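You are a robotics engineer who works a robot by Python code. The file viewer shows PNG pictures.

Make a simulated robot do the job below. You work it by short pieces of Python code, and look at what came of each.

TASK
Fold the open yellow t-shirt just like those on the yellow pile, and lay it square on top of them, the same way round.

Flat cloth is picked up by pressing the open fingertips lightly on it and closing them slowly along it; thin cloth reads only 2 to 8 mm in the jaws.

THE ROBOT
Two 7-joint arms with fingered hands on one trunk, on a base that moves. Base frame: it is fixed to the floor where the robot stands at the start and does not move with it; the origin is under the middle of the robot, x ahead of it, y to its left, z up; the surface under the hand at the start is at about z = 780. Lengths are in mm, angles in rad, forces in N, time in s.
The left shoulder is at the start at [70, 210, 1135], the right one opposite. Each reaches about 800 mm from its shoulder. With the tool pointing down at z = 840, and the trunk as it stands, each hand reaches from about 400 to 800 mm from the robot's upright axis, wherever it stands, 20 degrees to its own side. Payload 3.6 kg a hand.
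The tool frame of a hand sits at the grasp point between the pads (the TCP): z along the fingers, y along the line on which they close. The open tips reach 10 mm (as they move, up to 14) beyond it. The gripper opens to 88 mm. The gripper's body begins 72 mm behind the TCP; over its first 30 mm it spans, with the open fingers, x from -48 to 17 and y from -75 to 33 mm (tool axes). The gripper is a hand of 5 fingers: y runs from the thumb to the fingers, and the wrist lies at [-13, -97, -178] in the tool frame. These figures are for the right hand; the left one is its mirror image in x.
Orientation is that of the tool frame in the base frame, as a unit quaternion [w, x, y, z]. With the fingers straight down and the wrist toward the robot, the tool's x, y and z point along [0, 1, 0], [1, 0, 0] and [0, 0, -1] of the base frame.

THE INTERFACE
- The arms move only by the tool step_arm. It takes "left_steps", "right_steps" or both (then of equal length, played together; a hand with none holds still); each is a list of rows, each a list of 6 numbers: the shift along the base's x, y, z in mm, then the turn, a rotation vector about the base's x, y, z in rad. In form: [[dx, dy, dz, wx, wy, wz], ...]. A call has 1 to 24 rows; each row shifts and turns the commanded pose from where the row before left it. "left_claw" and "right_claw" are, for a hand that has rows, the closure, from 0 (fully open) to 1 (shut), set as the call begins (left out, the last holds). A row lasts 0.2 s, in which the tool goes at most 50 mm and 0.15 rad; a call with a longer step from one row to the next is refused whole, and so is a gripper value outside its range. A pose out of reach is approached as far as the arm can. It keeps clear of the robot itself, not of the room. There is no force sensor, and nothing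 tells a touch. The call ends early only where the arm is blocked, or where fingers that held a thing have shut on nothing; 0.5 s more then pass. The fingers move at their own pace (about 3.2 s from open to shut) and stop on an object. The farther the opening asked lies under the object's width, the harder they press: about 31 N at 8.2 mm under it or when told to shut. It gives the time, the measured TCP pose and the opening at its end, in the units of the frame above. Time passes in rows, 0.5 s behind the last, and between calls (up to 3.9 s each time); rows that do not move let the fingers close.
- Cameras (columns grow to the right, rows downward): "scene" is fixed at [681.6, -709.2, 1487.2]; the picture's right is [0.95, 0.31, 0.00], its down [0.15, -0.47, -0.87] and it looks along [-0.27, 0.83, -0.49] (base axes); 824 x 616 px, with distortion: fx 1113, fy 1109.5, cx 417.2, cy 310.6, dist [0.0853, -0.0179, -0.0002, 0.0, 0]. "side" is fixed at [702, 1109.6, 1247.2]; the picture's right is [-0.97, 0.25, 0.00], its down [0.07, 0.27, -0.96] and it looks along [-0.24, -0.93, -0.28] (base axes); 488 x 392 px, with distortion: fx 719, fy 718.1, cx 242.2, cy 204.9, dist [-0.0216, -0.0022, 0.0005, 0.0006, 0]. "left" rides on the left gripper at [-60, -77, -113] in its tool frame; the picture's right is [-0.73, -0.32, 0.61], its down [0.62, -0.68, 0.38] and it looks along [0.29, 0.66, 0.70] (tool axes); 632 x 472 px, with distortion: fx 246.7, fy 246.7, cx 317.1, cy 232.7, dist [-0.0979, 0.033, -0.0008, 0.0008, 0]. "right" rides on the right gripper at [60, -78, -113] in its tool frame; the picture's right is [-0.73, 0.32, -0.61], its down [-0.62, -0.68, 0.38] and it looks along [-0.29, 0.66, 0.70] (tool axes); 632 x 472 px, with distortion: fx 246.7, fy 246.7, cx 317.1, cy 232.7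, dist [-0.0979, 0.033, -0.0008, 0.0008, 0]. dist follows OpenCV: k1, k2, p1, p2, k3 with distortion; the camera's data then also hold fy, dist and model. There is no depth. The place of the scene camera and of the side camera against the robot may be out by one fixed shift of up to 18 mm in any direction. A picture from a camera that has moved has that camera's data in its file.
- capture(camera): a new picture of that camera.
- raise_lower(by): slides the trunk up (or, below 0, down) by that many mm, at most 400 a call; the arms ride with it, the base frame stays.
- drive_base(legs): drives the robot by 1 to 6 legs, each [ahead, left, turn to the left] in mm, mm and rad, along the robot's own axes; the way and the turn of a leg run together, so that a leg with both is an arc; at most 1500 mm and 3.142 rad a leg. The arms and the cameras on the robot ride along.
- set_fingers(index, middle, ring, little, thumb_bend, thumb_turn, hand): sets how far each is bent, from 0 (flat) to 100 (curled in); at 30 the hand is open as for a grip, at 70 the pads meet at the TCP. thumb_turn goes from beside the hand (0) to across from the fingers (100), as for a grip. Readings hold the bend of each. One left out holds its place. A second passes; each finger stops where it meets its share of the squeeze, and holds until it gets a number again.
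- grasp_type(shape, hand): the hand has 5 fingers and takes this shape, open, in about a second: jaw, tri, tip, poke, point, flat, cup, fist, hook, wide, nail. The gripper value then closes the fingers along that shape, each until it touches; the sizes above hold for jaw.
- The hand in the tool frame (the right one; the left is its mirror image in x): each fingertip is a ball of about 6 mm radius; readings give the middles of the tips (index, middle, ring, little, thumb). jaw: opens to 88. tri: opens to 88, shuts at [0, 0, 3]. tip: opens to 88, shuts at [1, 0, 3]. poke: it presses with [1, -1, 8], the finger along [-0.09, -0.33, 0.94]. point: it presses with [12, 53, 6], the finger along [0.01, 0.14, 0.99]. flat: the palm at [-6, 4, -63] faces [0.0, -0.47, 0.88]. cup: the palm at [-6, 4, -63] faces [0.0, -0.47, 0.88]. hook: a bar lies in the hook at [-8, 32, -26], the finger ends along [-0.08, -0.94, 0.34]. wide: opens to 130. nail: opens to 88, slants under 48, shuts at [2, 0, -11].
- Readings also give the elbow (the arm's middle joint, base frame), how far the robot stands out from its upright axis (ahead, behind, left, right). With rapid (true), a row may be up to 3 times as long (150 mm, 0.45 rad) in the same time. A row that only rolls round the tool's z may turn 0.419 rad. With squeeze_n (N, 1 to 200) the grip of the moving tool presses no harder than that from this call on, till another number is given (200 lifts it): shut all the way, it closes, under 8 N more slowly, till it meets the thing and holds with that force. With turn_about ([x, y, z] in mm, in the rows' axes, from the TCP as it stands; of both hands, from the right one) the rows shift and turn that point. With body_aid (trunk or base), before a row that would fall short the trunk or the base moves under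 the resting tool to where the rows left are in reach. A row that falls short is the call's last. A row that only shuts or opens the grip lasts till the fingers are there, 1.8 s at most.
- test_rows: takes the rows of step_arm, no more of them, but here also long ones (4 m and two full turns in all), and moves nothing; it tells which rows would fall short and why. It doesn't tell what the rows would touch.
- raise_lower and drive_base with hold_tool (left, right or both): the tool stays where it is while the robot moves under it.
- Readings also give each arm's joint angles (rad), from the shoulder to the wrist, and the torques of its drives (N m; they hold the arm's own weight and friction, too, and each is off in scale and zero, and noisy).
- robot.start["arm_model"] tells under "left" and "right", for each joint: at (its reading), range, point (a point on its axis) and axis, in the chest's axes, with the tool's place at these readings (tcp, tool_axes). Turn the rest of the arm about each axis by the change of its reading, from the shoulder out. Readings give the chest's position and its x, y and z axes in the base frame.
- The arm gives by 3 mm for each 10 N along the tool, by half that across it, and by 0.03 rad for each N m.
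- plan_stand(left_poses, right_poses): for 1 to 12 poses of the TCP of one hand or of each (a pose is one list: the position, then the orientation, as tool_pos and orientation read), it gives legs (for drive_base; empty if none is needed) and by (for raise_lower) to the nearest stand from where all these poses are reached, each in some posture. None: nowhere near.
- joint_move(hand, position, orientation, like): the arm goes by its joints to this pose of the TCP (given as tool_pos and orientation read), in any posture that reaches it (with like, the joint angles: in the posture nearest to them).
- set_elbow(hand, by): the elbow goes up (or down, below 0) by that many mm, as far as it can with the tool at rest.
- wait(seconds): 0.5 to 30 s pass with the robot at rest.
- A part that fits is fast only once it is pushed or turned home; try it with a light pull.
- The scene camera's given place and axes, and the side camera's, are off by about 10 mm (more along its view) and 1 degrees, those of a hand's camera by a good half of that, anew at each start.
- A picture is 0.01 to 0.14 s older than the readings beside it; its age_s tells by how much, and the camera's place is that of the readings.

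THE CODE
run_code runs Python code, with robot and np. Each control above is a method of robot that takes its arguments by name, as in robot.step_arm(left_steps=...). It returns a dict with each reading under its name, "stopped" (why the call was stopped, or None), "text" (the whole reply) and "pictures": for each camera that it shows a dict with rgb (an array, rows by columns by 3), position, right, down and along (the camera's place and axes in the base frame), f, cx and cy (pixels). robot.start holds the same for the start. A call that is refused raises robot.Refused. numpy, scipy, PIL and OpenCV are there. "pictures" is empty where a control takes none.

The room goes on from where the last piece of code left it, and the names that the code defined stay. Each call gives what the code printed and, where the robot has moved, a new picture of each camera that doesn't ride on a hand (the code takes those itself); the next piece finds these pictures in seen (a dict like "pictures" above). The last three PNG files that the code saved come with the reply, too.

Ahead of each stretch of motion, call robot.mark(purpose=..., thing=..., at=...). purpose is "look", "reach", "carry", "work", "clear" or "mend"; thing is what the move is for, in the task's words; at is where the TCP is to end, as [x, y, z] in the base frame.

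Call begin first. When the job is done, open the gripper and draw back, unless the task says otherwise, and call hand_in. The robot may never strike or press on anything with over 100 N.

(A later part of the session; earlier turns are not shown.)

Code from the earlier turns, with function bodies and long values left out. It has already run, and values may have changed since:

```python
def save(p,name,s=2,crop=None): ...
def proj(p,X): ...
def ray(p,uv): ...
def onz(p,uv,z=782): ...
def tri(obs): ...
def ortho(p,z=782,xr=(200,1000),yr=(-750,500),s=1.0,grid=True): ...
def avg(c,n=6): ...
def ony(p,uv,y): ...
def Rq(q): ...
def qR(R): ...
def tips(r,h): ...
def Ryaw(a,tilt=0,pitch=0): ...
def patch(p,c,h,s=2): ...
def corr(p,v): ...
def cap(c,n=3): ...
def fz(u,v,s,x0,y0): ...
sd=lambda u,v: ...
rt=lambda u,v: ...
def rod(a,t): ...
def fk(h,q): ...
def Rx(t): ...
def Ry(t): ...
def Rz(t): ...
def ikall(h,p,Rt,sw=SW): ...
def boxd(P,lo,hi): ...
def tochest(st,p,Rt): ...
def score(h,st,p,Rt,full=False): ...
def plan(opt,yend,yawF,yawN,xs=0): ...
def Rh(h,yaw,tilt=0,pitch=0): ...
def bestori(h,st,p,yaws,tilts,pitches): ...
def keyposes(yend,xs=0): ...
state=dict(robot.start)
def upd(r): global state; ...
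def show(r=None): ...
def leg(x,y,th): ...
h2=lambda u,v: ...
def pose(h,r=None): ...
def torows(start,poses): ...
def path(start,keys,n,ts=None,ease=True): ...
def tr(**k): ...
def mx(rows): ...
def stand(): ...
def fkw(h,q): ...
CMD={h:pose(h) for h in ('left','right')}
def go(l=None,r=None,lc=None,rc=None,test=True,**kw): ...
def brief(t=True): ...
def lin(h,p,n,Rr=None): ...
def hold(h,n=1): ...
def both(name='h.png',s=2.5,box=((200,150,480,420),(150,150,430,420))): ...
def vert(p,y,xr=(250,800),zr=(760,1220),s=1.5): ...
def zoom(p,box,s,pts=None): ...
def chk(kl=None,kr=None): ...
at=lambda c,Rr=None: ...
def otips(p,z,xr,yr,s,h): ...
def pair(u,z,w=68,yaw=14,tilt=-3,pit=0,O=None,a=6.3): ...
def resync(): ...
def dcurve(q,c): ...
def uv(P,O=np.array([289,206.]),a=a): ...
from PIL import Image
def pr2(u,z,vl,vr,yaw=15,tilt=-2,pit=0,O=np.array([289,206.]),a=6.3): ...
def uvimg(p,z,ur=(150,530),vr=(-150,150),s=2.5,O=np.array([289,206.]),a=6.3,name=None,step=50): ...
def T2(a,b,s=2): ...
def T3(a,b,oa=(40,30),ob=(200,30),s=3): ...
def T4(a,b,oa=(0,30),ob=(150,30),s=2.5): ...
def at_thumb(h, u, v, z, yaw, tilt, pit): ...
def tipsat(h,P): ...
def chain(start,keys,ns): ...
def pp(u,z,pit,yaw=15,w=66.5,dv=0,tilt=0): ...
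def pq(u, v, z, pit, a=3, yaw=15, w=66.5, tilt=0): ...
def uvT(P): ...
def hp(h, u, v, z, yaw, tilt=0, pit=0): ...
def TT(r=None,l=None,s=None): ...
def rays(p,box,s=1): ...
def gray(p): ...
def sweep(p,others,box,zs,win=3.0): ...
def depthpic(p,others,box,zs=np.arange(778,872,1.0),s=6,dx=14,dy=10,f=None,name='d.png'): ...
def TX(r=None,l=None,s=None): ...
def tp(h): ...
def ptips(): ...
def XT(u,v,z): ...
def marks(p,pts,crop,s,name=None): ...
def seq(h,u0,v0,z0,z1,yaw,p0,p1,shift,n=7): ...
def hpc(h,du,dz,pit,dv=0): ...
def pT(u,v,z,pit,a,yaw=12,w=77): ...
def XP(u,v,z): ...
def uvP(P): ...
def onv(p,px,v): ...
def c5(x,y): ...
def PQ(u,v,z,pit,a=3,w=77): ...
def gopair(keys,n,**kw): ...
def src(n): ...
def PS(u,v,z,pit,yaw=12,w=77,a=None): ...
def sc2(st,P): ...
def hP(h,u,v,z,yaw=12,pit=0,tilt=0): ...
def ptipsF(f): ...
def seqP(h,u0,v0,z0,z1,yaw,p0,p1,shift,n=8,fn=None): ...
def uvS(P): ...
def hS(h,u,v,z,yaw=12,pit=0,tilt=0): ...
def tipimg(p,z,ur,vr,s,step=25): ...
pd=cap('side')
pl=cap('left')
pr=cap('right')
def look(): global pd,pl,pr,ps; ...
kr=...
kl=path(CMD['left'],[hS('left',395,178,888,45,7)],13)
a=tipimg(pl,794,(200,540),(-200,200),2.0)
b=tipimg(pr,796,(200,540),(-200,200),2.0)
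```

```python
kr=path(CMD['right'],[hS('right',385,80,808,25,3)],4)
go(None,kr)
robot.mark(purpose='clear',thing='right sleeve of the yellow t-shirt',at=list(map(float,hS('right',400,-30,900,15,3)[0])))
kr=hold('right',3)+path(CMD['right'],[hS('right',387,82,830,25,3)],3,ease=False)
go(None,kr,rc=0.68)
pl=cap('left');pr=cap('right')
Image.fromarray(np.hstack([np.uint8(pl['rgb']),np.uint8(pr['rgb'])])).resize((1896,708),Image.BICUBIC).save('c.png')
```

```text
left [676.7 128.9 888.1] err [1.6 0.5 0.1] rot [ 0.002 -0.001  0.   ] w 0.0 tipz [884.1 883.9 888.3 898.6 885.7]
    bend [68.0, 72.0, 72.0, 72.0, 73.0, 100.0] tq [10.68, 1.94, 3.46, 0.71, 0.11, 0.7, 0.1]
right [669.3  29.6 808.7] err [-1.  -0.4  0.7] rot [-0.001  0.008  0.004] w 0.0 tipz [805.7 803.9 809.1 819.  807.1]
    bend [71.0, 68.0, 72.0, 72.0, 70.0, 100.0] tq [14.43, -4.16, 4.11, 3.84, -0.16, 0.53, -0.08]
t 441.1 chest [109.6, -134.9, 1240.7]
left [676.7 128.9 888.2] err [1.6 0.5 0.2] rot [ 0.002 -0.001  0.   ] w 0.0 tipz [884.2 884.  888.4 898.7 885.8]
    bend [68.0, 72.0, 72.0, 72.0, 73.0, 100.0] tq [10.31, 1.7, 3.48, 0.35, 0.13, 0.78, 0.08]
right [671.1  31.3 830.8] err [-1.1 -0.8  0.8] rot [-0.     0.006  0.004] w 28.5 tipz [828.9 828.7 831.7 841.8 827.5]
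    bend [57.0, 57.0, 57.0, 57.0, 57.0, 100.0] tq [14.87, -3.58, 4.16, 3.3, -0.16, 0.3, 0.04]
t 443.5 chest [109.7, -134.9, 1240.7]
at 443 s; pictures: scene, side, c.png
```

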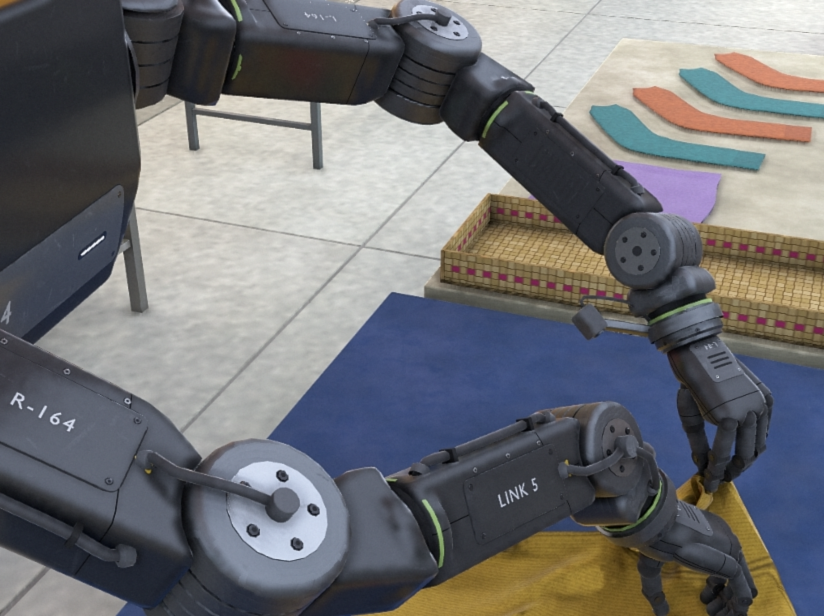

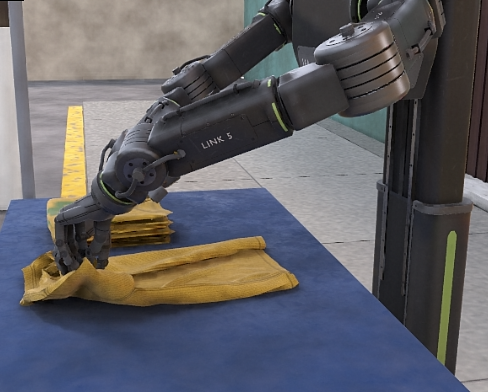

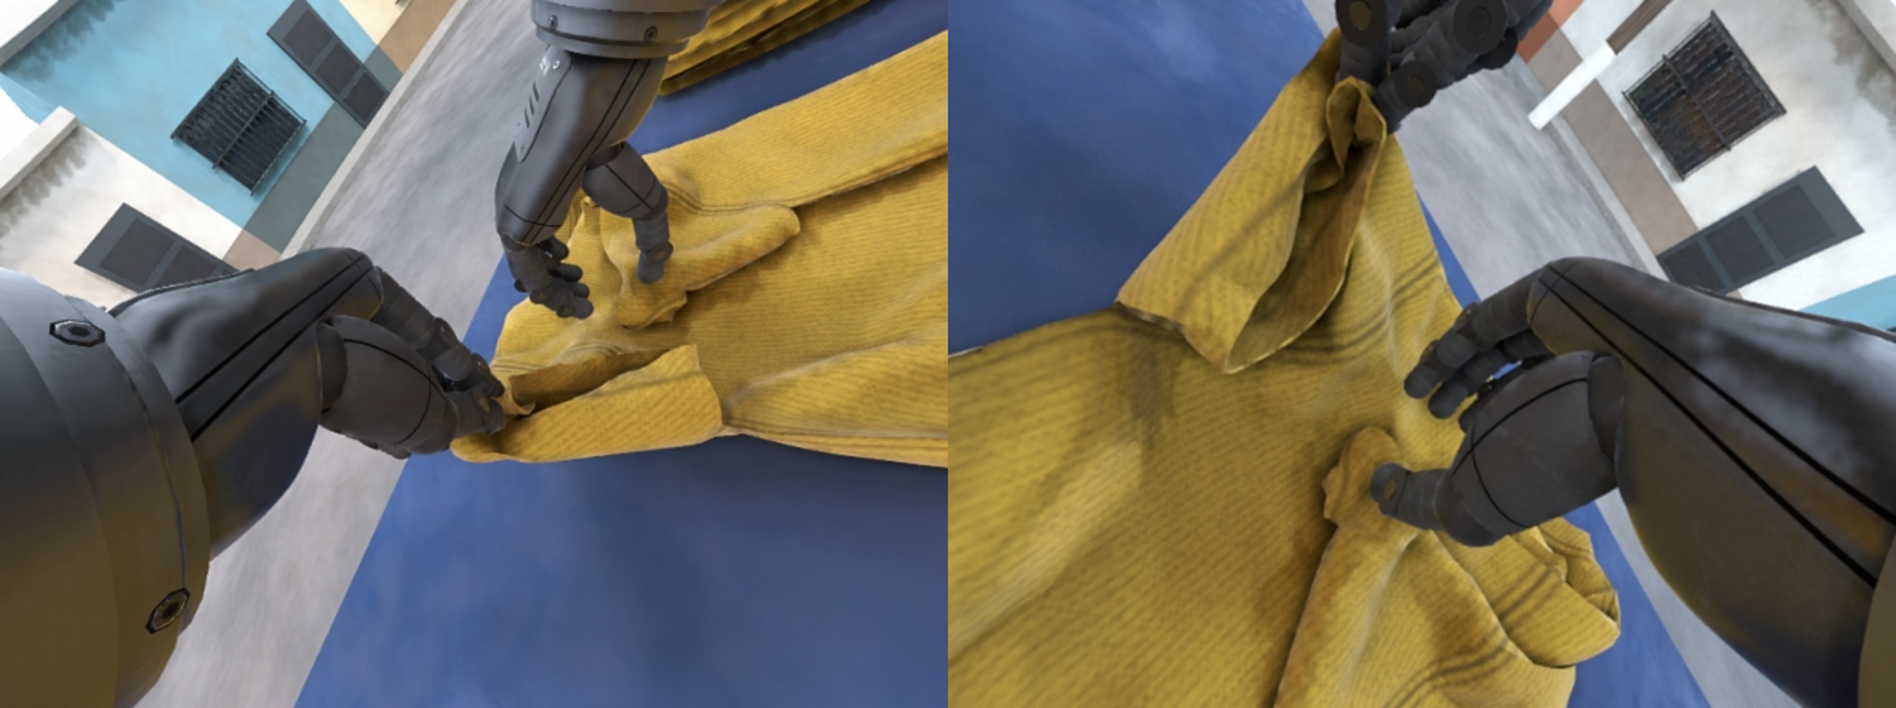

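```python
robot.mark(purpose='reach',thing='right shoulder of the yellow t-shirt',at=list(map(float,hS('right',460,-45,860,10,3)[0])))
kr=path(CMD['right'],[hS('right',410,40,868,20,3),hS('right',455,-50,872,10,3)],7)
print(chk(None,kr))
go(None,kr,rc=0.85)
look()
a=tipimg(pl,796,(200,540),(-200,200),2.0); b=tipimg(pr,796,(200,540),(-200,200),2.0)
Image.fromarray(np.hstack([a,b])).save('a.png')
```

```text
every row is in reach
left [676.7 128.8 888.2] err [1.6 0.4 0.2] rot [ 0.002 -0.001  0.   ] w 0.0 tipz [884.2 884.  888.4 898.7 885.8]
    bend [68.0, 72.0, 72.0, 72.0, 73.0, 100.0] tq [10.58, 1.96, 3.63, 0.65, 0.1, 0.7, 0.09]
right [745.5 -96.9 873.3] err [-1.5 -0.8  1.3] rot [ 0.003  0.009 -0.001] w 11.8 tipz [871.7 870.5 873.1 883.4 870.1]
    bend [65.0, 64.0, 64.0, 64.0, 66.0, 100.0] tq [17.07, -1.49, 5.28, 2.03, -0.2, 0.29, -0.03]
t 445.3 chest [109.9, -135.6, 1240.8]
at 445 s; pictures: scene, side, b.png, c.png, a.png
```

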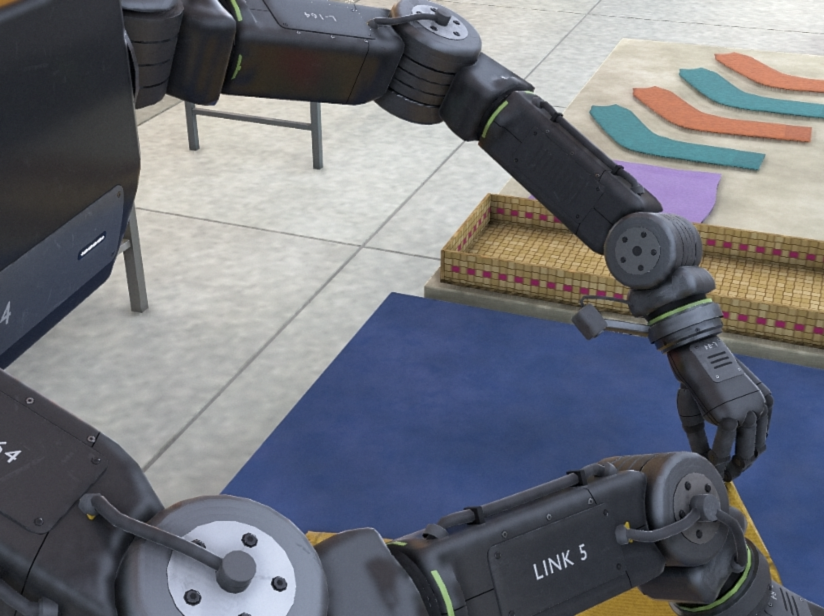

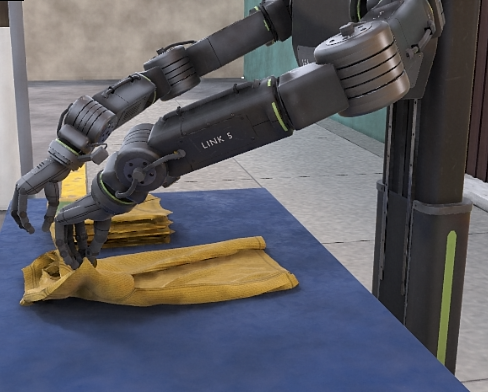

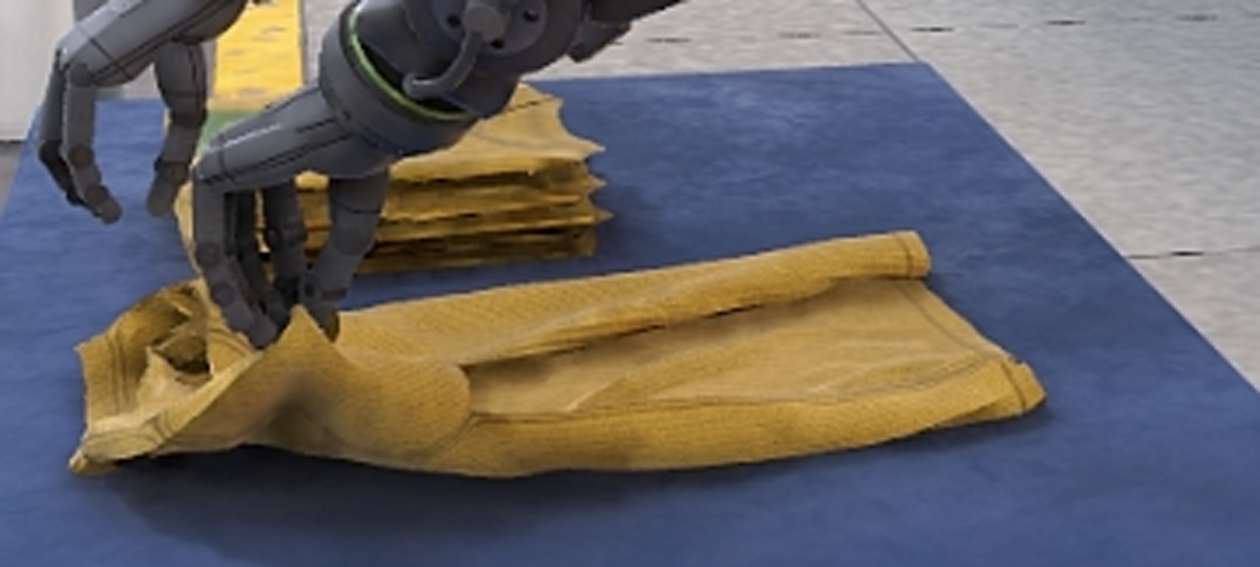

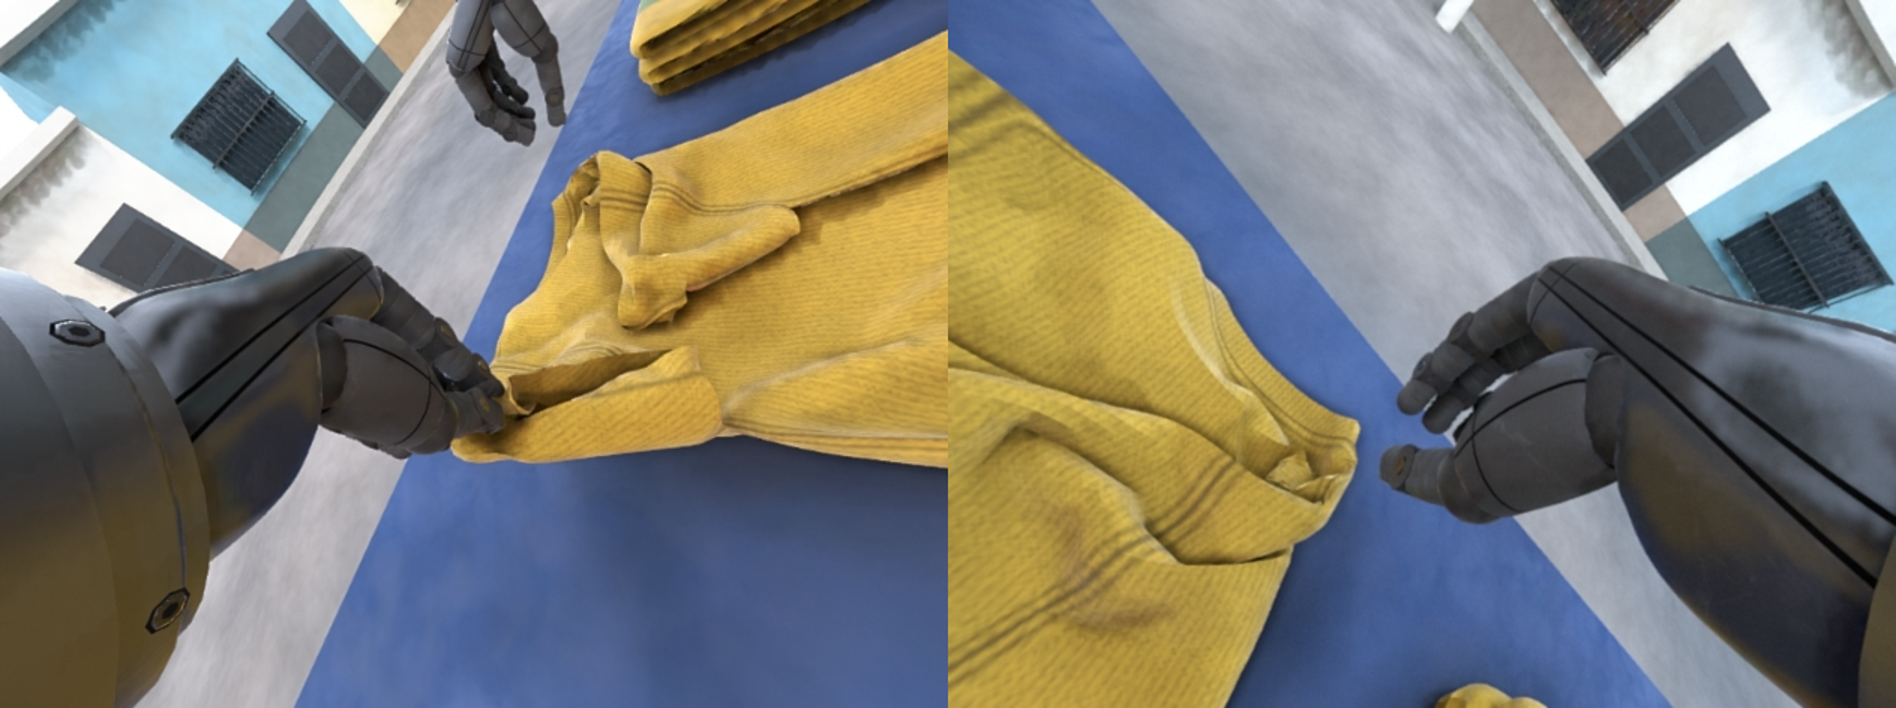

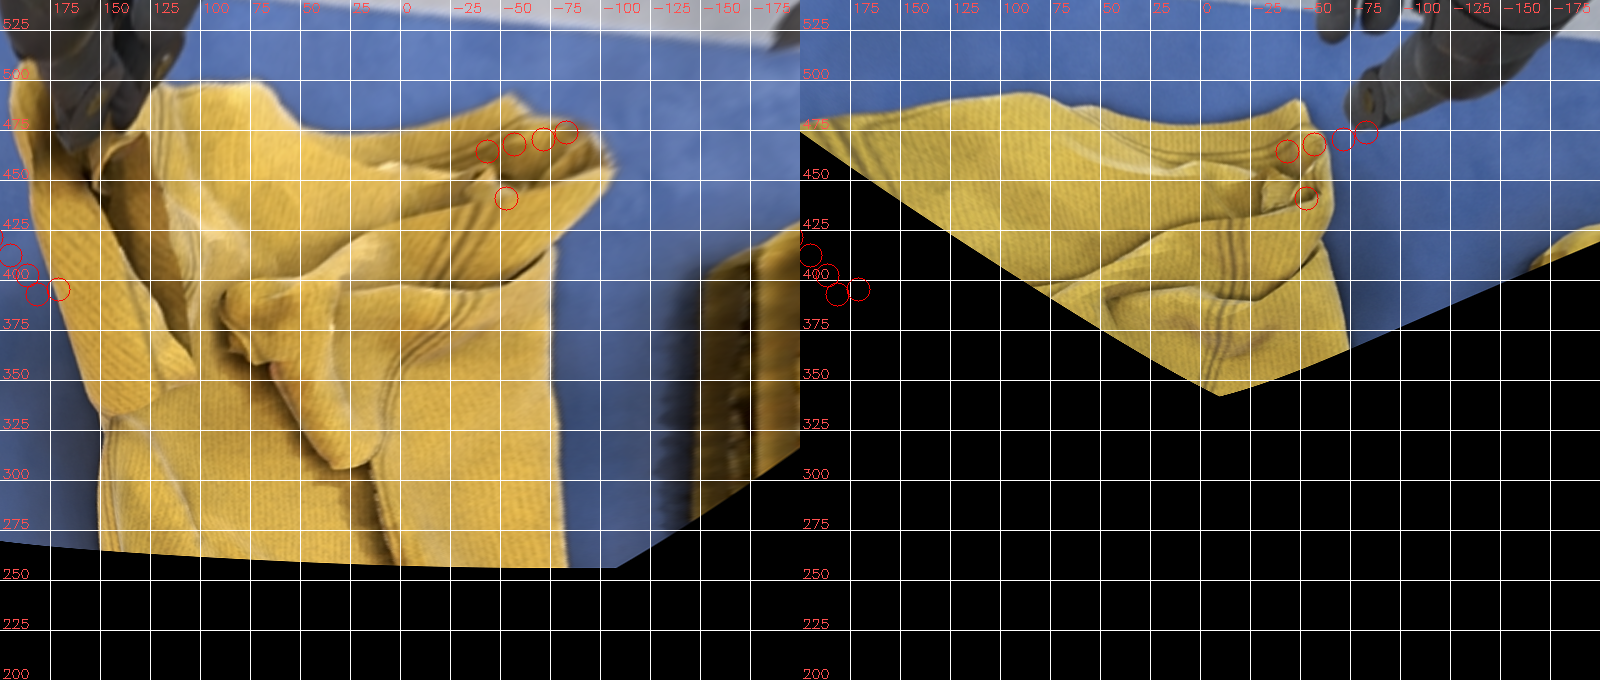

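```python
save(pr,'a.png',7,(110,150,300,400))
save(pl,'b.png',9,(340,85,480,230))
Z,Q,P=depthpic(pr,[pl,pd],(100,160,300,400),zs=np.arange(778,860,1.0),s=6,dx=14,dy=12,f=uvS,name='c.png')
```

```text
at 445 s; pictures: a.png, b.png, c.png
```

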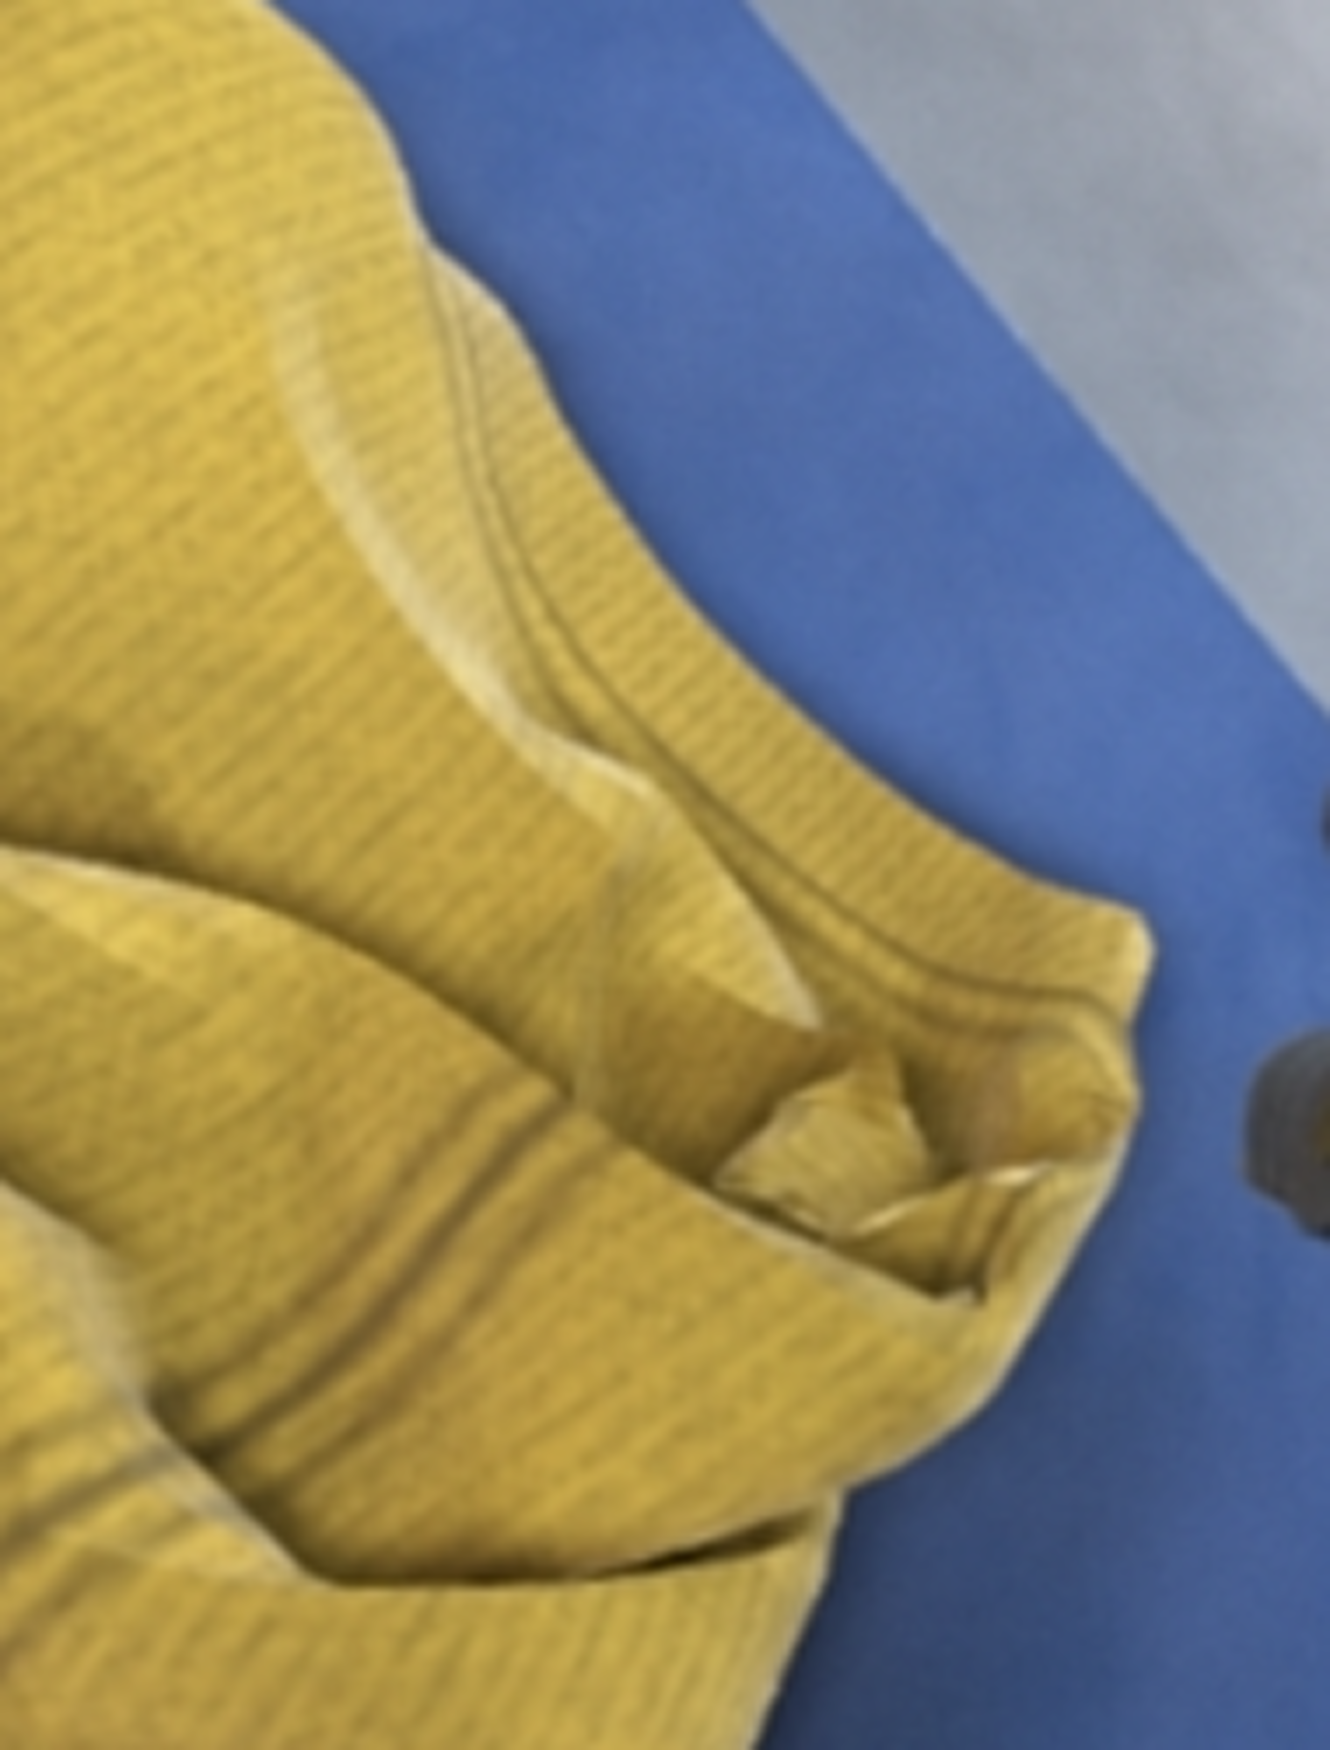

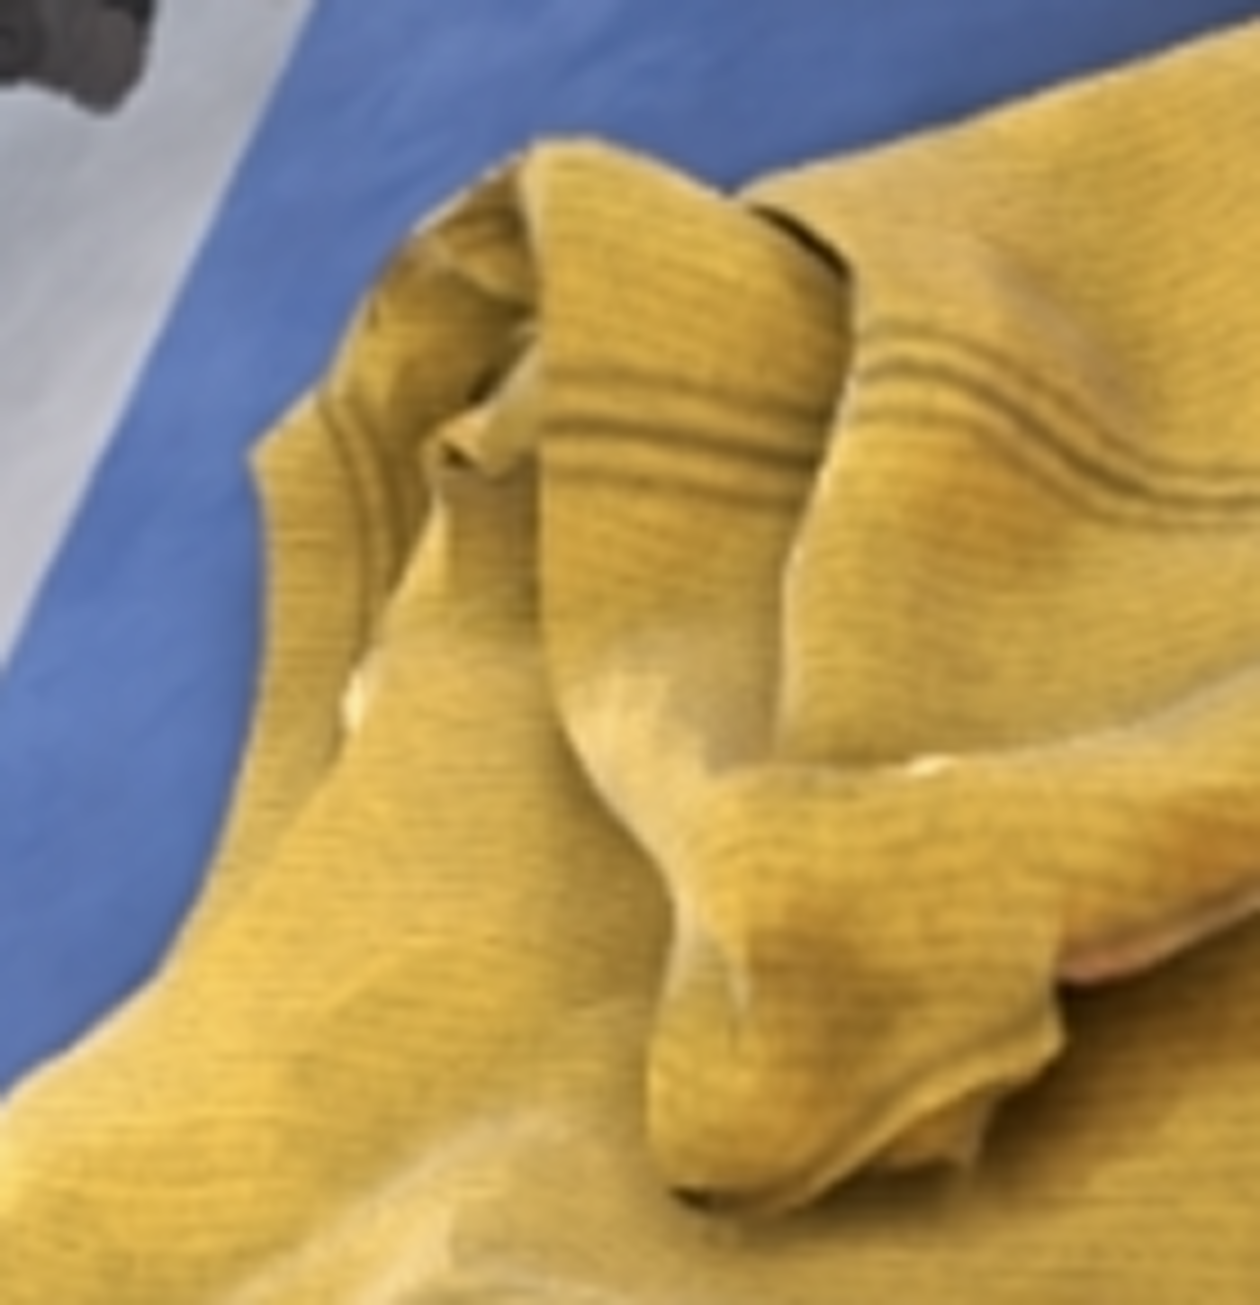

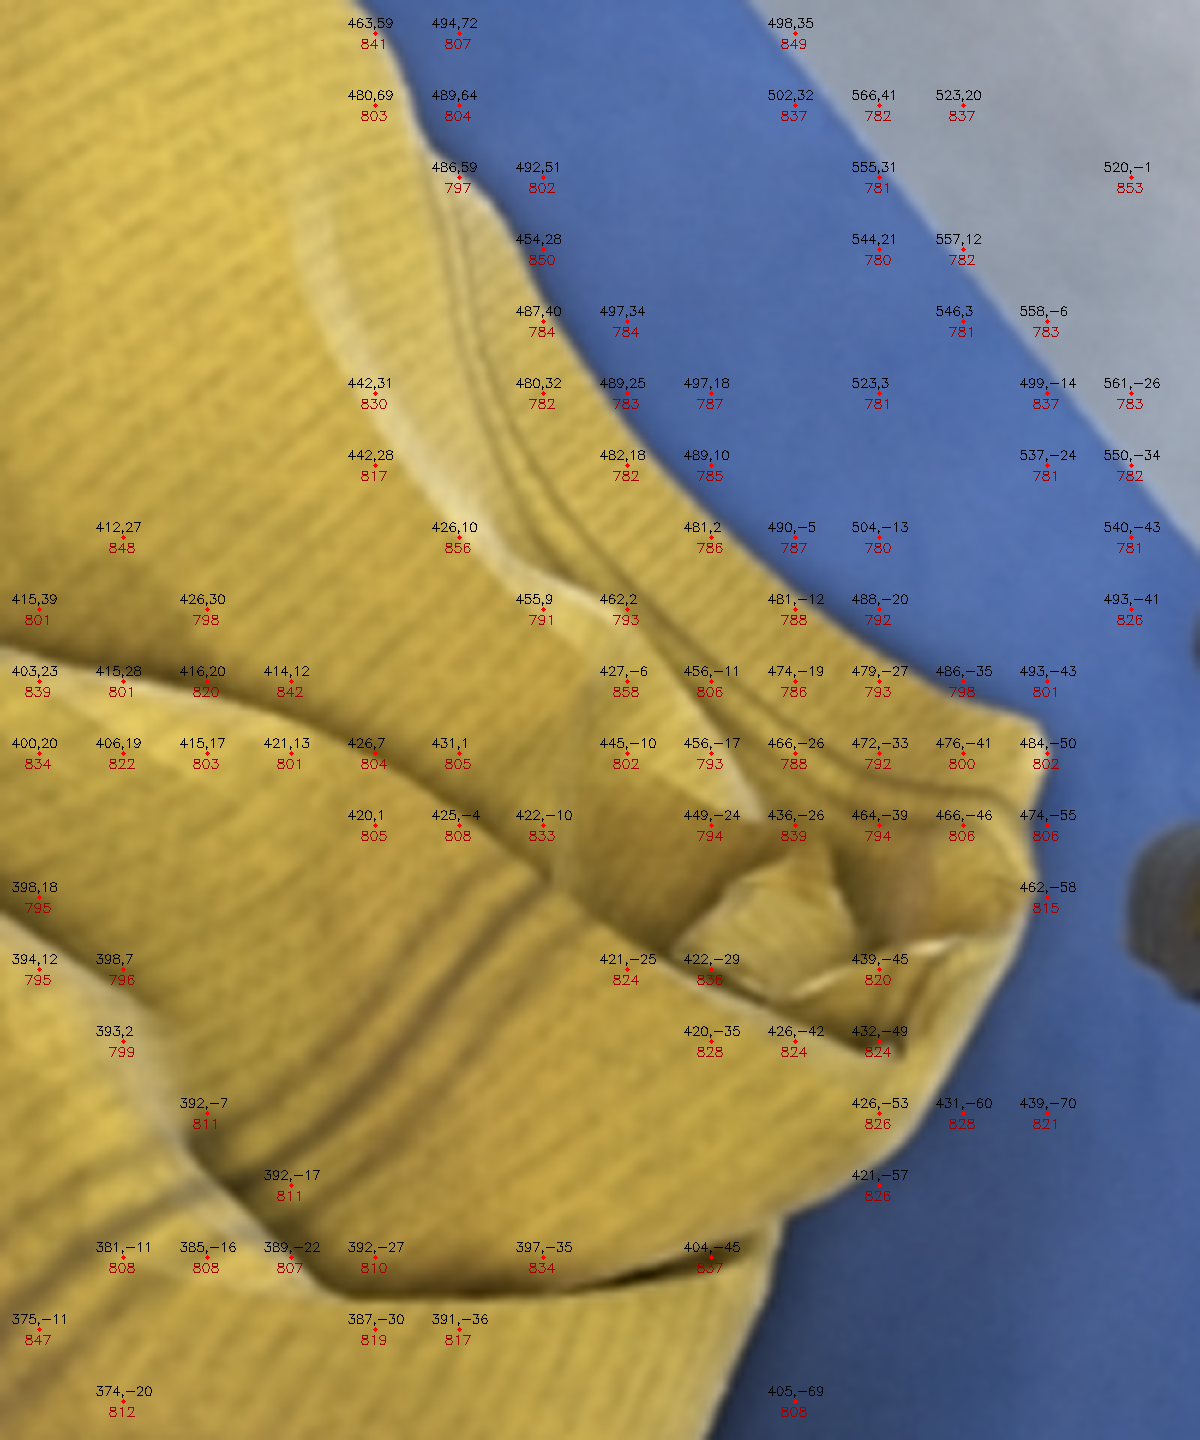

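```python
robot.mark(purpose='mend',thing='right shoulder of the yellow t-shirt',at=list(map(float,hS('right',489,-52,793,45,-5)[0])))
kr=path(CMD['right'],[hS('right',446,-42,842,15,-5)],5)
print(chk(None,kr+[hS('right',446,-42,793,15,-5),hS('right',489,-52,793,45,-5),hS('right',480,-60,860,40,0)]))
go(None,kr+[kr[-1]],rc=0.45)
print([ (np.round(uvS(t)),round(t[2],1)) for t in tips(state,'right')])
pl=cap('left');pr=cap('right')
Image.fromarray(np.hstack([np.uint8(pl['rgb']),np.uint8(pr['rgb'])])).resize((1896,708),Image.BICUBIC).save('c.png')
```

```text
right hand would fall short: row 7, 8 (row 7: the arm is stretched; short by 26.0 mm and 0.297 rad; another posture of the arm reaches the last pose; with body_aid the ro
left [676.7 128.8 888.2] err [1.6 0.4 0.2] rot [ 0.002 -0.001  0.   ] w 0.0 tipz [884.2 884.  888.4 898.7 885.8]
    bend [68.0, 72.0, 72.0, 72.0, 73.0, 100.0] tq [10.64, 1.89, 3.57, 0.4, 0.1, 0.69, 0.07]
right [736.4 -89.4 842.8] err [-1.2 -0.8  0.8] rot [-0.003  0.003 -0.004] w 47.5 tipz [837.3 836.9 839.9 849.8 843.4]
    bend [49.0, 48.0, 48.0, 48.0, 49.0, 100.0] tq [15.86, -1.08, 4.23, 2.51, -0.2, 0.32, 0.02]
t 447.0 chest [109.9, -135.4, 1240.8]
[(array([472., -30.]), np.float64(837.3)), (array([476., -43.]), np.float64(836.9)), (array([481., -57.]), np.float64(839.9)), (array([485., -70.]), np.float64(849.8)), (array([415., -51.]), np.float64(843.4))]
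at 447 s; pictures: scene, side, c.png
```

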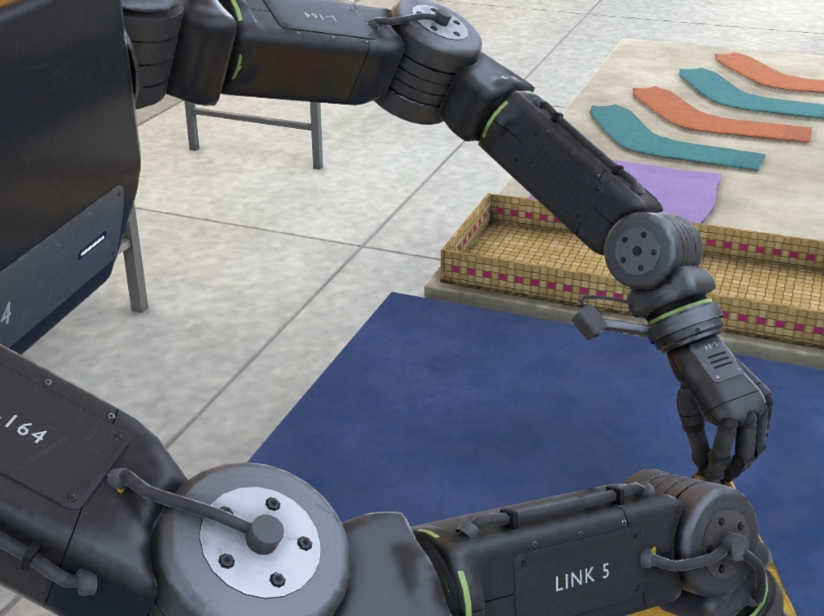

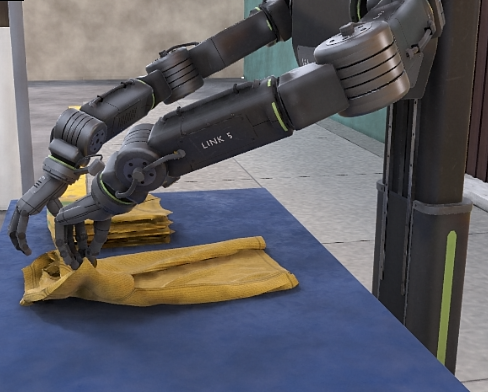

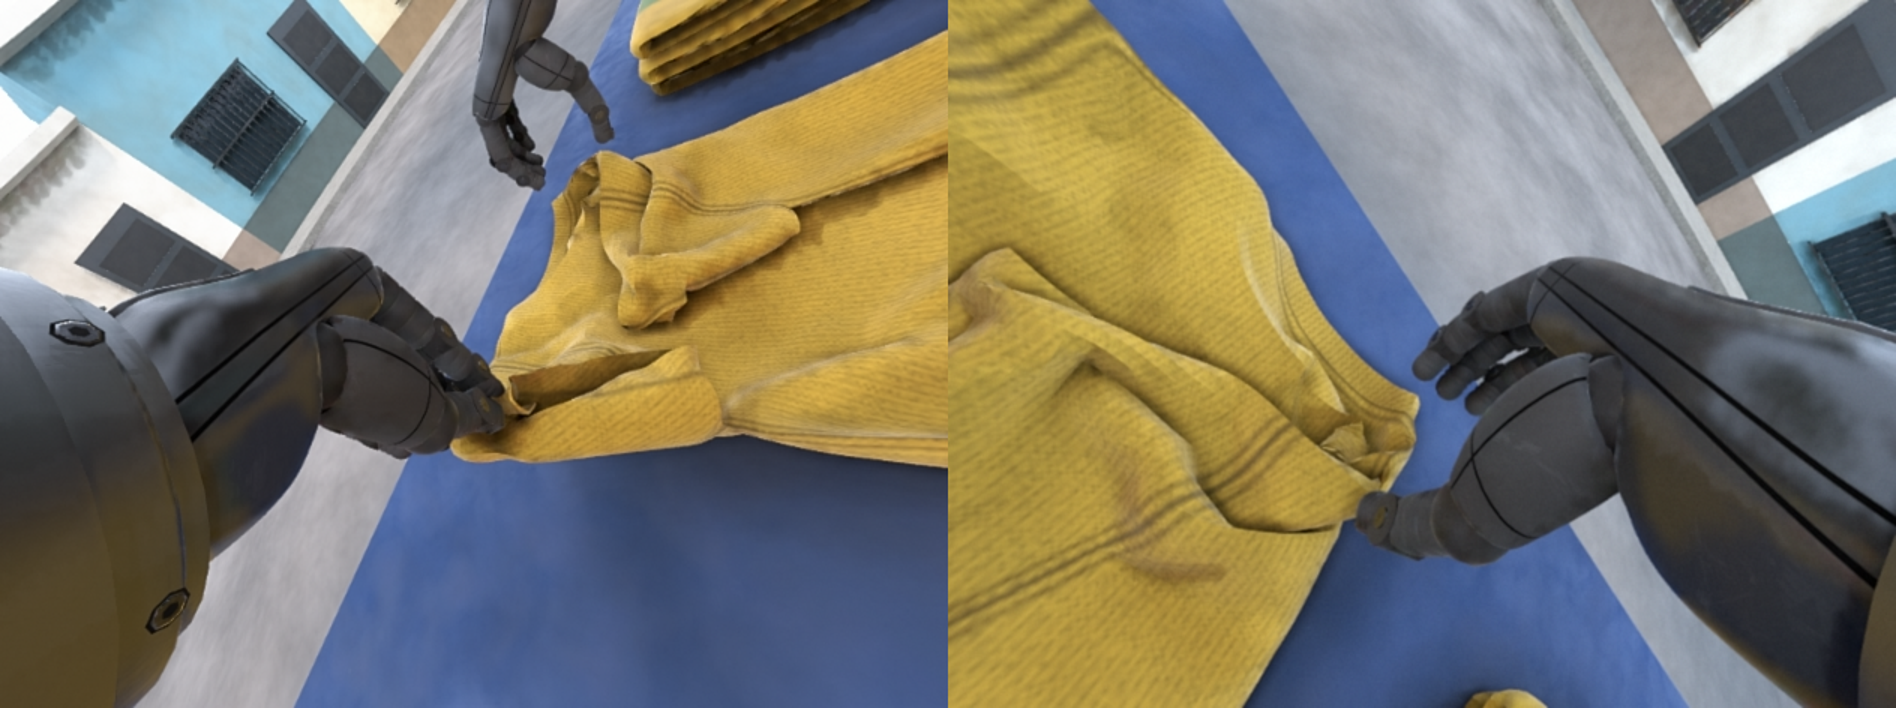

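```python
for yaw,pit in [(15,-5),(15,0),(25,-3),(25,0),(35,0),(10,-3),(0,-3)]:
    kr=path(CMD['right'],[hS('right',446,-42,793,15,-5)],3)+path(hS('right',446,-42,793,15,-5),[hS('right',489,-52,793,yaw,pit)],6,ease=False)
    t=robot.test_rows(right_steps=torows(CMD['right'],kr))['text']
    print(yaw,pit,[l for l in t.split('\n') if 'fingertips at' not in l][0][:420])
```

```text
15 -5 right hand would fall short: row 7, 8, 9 (row 7: the arm is stretched; short by 7.0 mm and 0.0 rad; the last pose is in reach with the trunk moved by -50.0 mm; with body_aid the robot looks for a place from which the rows are in reach)
15 0 right hand would fall short: row 9 (row 9: the arm is stretched; short by 7.0 mm and 0.017 rad; the last pose is in reach with the trunk moved by -150.0 mm; with body_aid the robot looks for a place from which the rows are in reach)
25 -3 right hand would fall short: row 7, 8, 9 (row 7: the arm is stretched; short by 5.0 mm and 0.017 rad; the last pose is in reach with the trunk moved by -50.0 mm; with body_aid the robot looks for a place from which the rows are in reach)
25 0 right hand would fall short: row 8, 9 (row 8: the arm is stretched; short by 5.0 mm and 0.017 rad; the last pose is in reach with the trunk moved by -50.0 mm; with body_aid the robot looks for a place from which the rows are in reach)
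35 0 right hand would fall short: row 8, 9 (row 8: the arm is stretched; short by 7.0 mm and 0.052 rad; the last pose is in reach with the trunk moved by -50.0 mm; with body_aid the robot looks for a place from which the rows are in reach)
10 -3 right hand would fall short: row 8, 9 (row 8: the arm is stretched; short by 7.0 mm and 0.017 rad; the last pose is in reach with the trunk moved by -50.0 mm; with body_aid the robot looks for a place from which the rows are in reach)
0 -3 right hand would fall short: row 7, 8, 9 (row 7: the arm is stretched; short by 3.0 mm and 0.017 rad; the last pose is in reach with the trunk moved by -50.0 mm; with body_aid the robot looks for a place from which the rows are in reach)
at 447 s; pictures: scene, side
```

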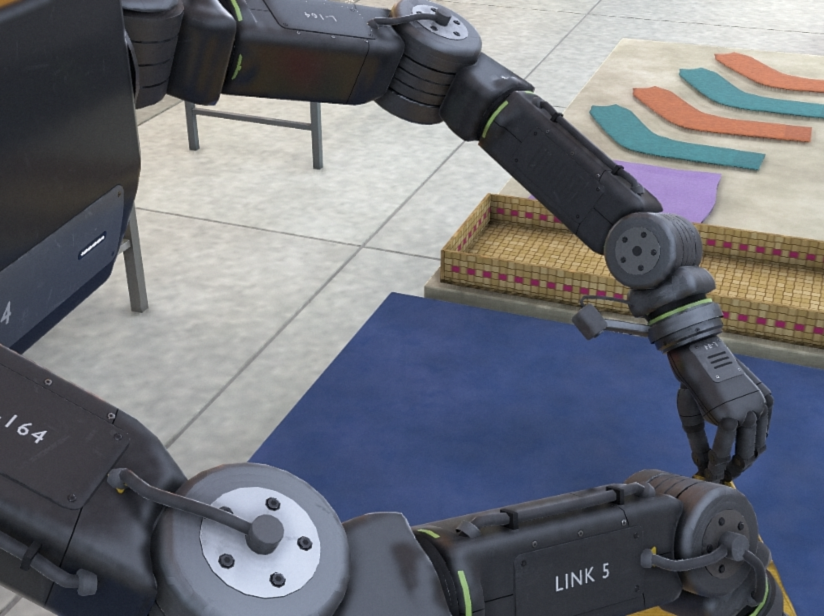

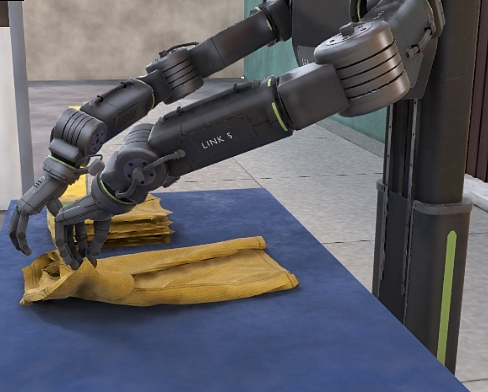

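```python
for lift in (106,75,62,50):
    st=(108,-137.2,0.045,lift)
    print(lift,[round(float(score('right',st,*hS('right',*k))),2) for k in [(446,-42,793,15,-5),(489,-52,793,30,-5),(489,-52,793,40,-4),(500,50,790,0,0),(330,-220,930,20,10)]],
      [round(float(score('left',st,*hS('left',*k))),2) for k in [(395,178,888,45,7),(385,80,915,45,8),(360,-10,870,40,5),(360,-50,822,35,3),(385,-78,808,25,3),(489,62,793,15,-5)]])
```

```text
106 [0.0, -1.0, -1.0, -1.0, 0.52] [0.94, 0.85, 0.78, 0.65, 0.53, 0.12]
75 [0.13, -1.0, -1.0, -1.0, 0.47] [0.92, 0.79, 0.77, 0.68, 0.57, 0.26]
62 [0.18, -1.0, -1.0, -1.0, 0.46] [0.9, 0.78, 0.75, 0.69, 0.58, 0.31]
50 [0.23, -1.0, -1.0, -1.0, 0.44] [0.88, 0.76, 0.73, 0.69, 0.59, 0.35]
at 447 s; pictures: none, as the robot has not moved
```

```python
for lift in (106,62,40,20):
    st=(108,-137.2,2.58,lift)
    print(lift,[round(float(score('right',st,*hS('right',*k))),2) for k in [(446,-42,793,15,-5),(489,-52,793,15,-5),(489,-52,793,30,-5),(489,-52,793,40,-4),(489,-52,793,30,0),(500,50,790,0,0),(330,-220,930,20,10)]],
      [round(float(score('left',st,*hS('left',*k))),2) for k in [(395,178,888,45,7),(385,80,915,45,8),(360,-10,870,40,5),(360,-50,822,35,3),(385,-78,808,25,3),(489,62,793,15,-5)]])
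```

```text
106 [0.09, -1.0, -1.0, -1.0, -1.0, -1.0, 0.48] [0.92, 0.88, 0.74, 0.6, 0.48, 0.04]
62 [0.27, -1.0, -1.0, -1.0, 0.0, -1.0, 0.42] [0.89, 0.82, 0.76, 0.65, 0.53, 0.22]
40 [0.36, 0.01, -0.04, -1.0, 0.08, -1.0, 0.39] [0.86, 0.79, 0.73, 0.67, 0.55, 0.3]
20 [0.41, 0.07, 0.03, -0.01, 0.15, -1.0, 0.38] [0.83, 0.77, 0.7, 0.68, 0.57, 0.37]
at 447 s; pictures: none, as the robot has not moved
```

```python
upd(robot.raise_lower(by=-75,hold_tool='both')); brief()
resync()
for yaw,pit in [(15,-5),(30,-5),(30,-3),(40,-3)]:
    kr=path(CMD['right'],[hS('right',446,-42,793,15,-5)],3)+path(hS('right',446,-42,793,15,-5),[hS('right',489,-52,793,yaw,pit)],6,ease=False)
    print(yaw,pit,chk(None,kr))
```

```text
left [676.4 129.2 888.9] err [1.3 0.8 0.9] rot [ 0.002 -0.001  0.   ] w 0.0 tipz [884.9 884.7 889.1 899.4 886.5]
    bend [68.0, 72.0, 72.0, 72.0, 73.0, 100.0] tq [10.08, 0.97, 3.85, 0.24, 0.12, 0.85, 0.07]
right [736.5 -89.3 843.7] err [-1.1 -0.7  1.7] rot [-0.001  0.001 -0.004] w 47.5 tipz [838.3 837.8 840.8 850.7 844.3]
    bend [49.0, 48.0, 48.0, 48.0, 49.0, 100.0] tq [16.12, -0.64, 5.64, 2.6, -0.28, 0.36, 0.03]
t 448.9 chest [109.7, -135.5, 1167.2]
15 -5 every row is in reach
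30 -5 every row is in reach
30 -3 every row is in reach
40 -3 every row is in reach
at 449 s; pictures: scene, side
```

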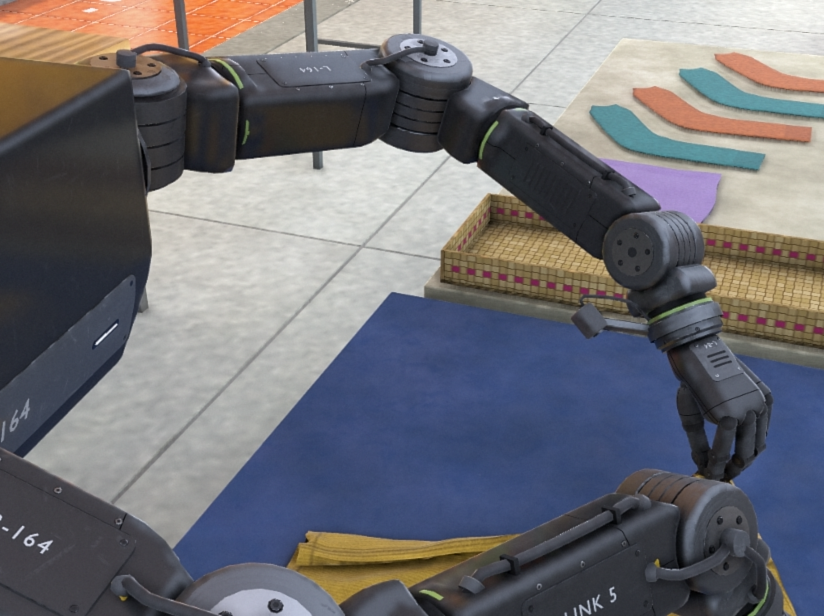

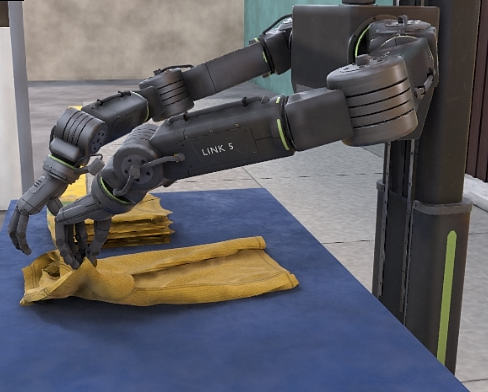

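```python
kr=path(CMD['right'],[hS('right',448,-38,828,15,-5),hS('right',449,-38,791.5,15,-5)],6)
go(None,kr)
print([ (np.round(uvS(t)),round(t[2],1)) for t in tips(state,'right')])
pl=cap('left');pr=cap('right')
save(pl,'a.png',7,(320,70,500,240)); save(pr,'b.png',4,(140,160,440,440))
```

```text
left [676.1 129.1 888.8] err [-0.3 -0.1 -0.1] rot [0. 0. 0.] w 0.0 tipz [884.8 884.6 889.  899.3 886.4]
    bend [68.0, 72.0, 72.0, 72.0, 73.0, 100.0] tq [10.03, 0.8, 3.75, 0.17, 0.15, 0.75, 0.06]
right [738.9 -84.8 793.6] err [-1.5 -0.4  2.1] rot [0.005 0.005 0.005] w 47.8 tipz [788.2 787.6 790.5 800.3 794.2]
    bend [48.0, 48.0, 48.0, 48.0, 49.0, 100.0] tq [14.02, -1.26, 4.16, 1.74, -0.16, 0.15, -0.1]
t 450.6 chest [109.2, -135.4, 1167.3]
[(array([474., -25.]), np.float64(788.2)), (array([479., -38.]), np.float64(787.6)), (array([484., -52.]), np.float64(790.5)), (array([488., -65.]), np.float64(800.3)), (array([417., -47.]), np.float64(794.2))]
at 451 s; pictures: scene, side, a.png, b.png
```

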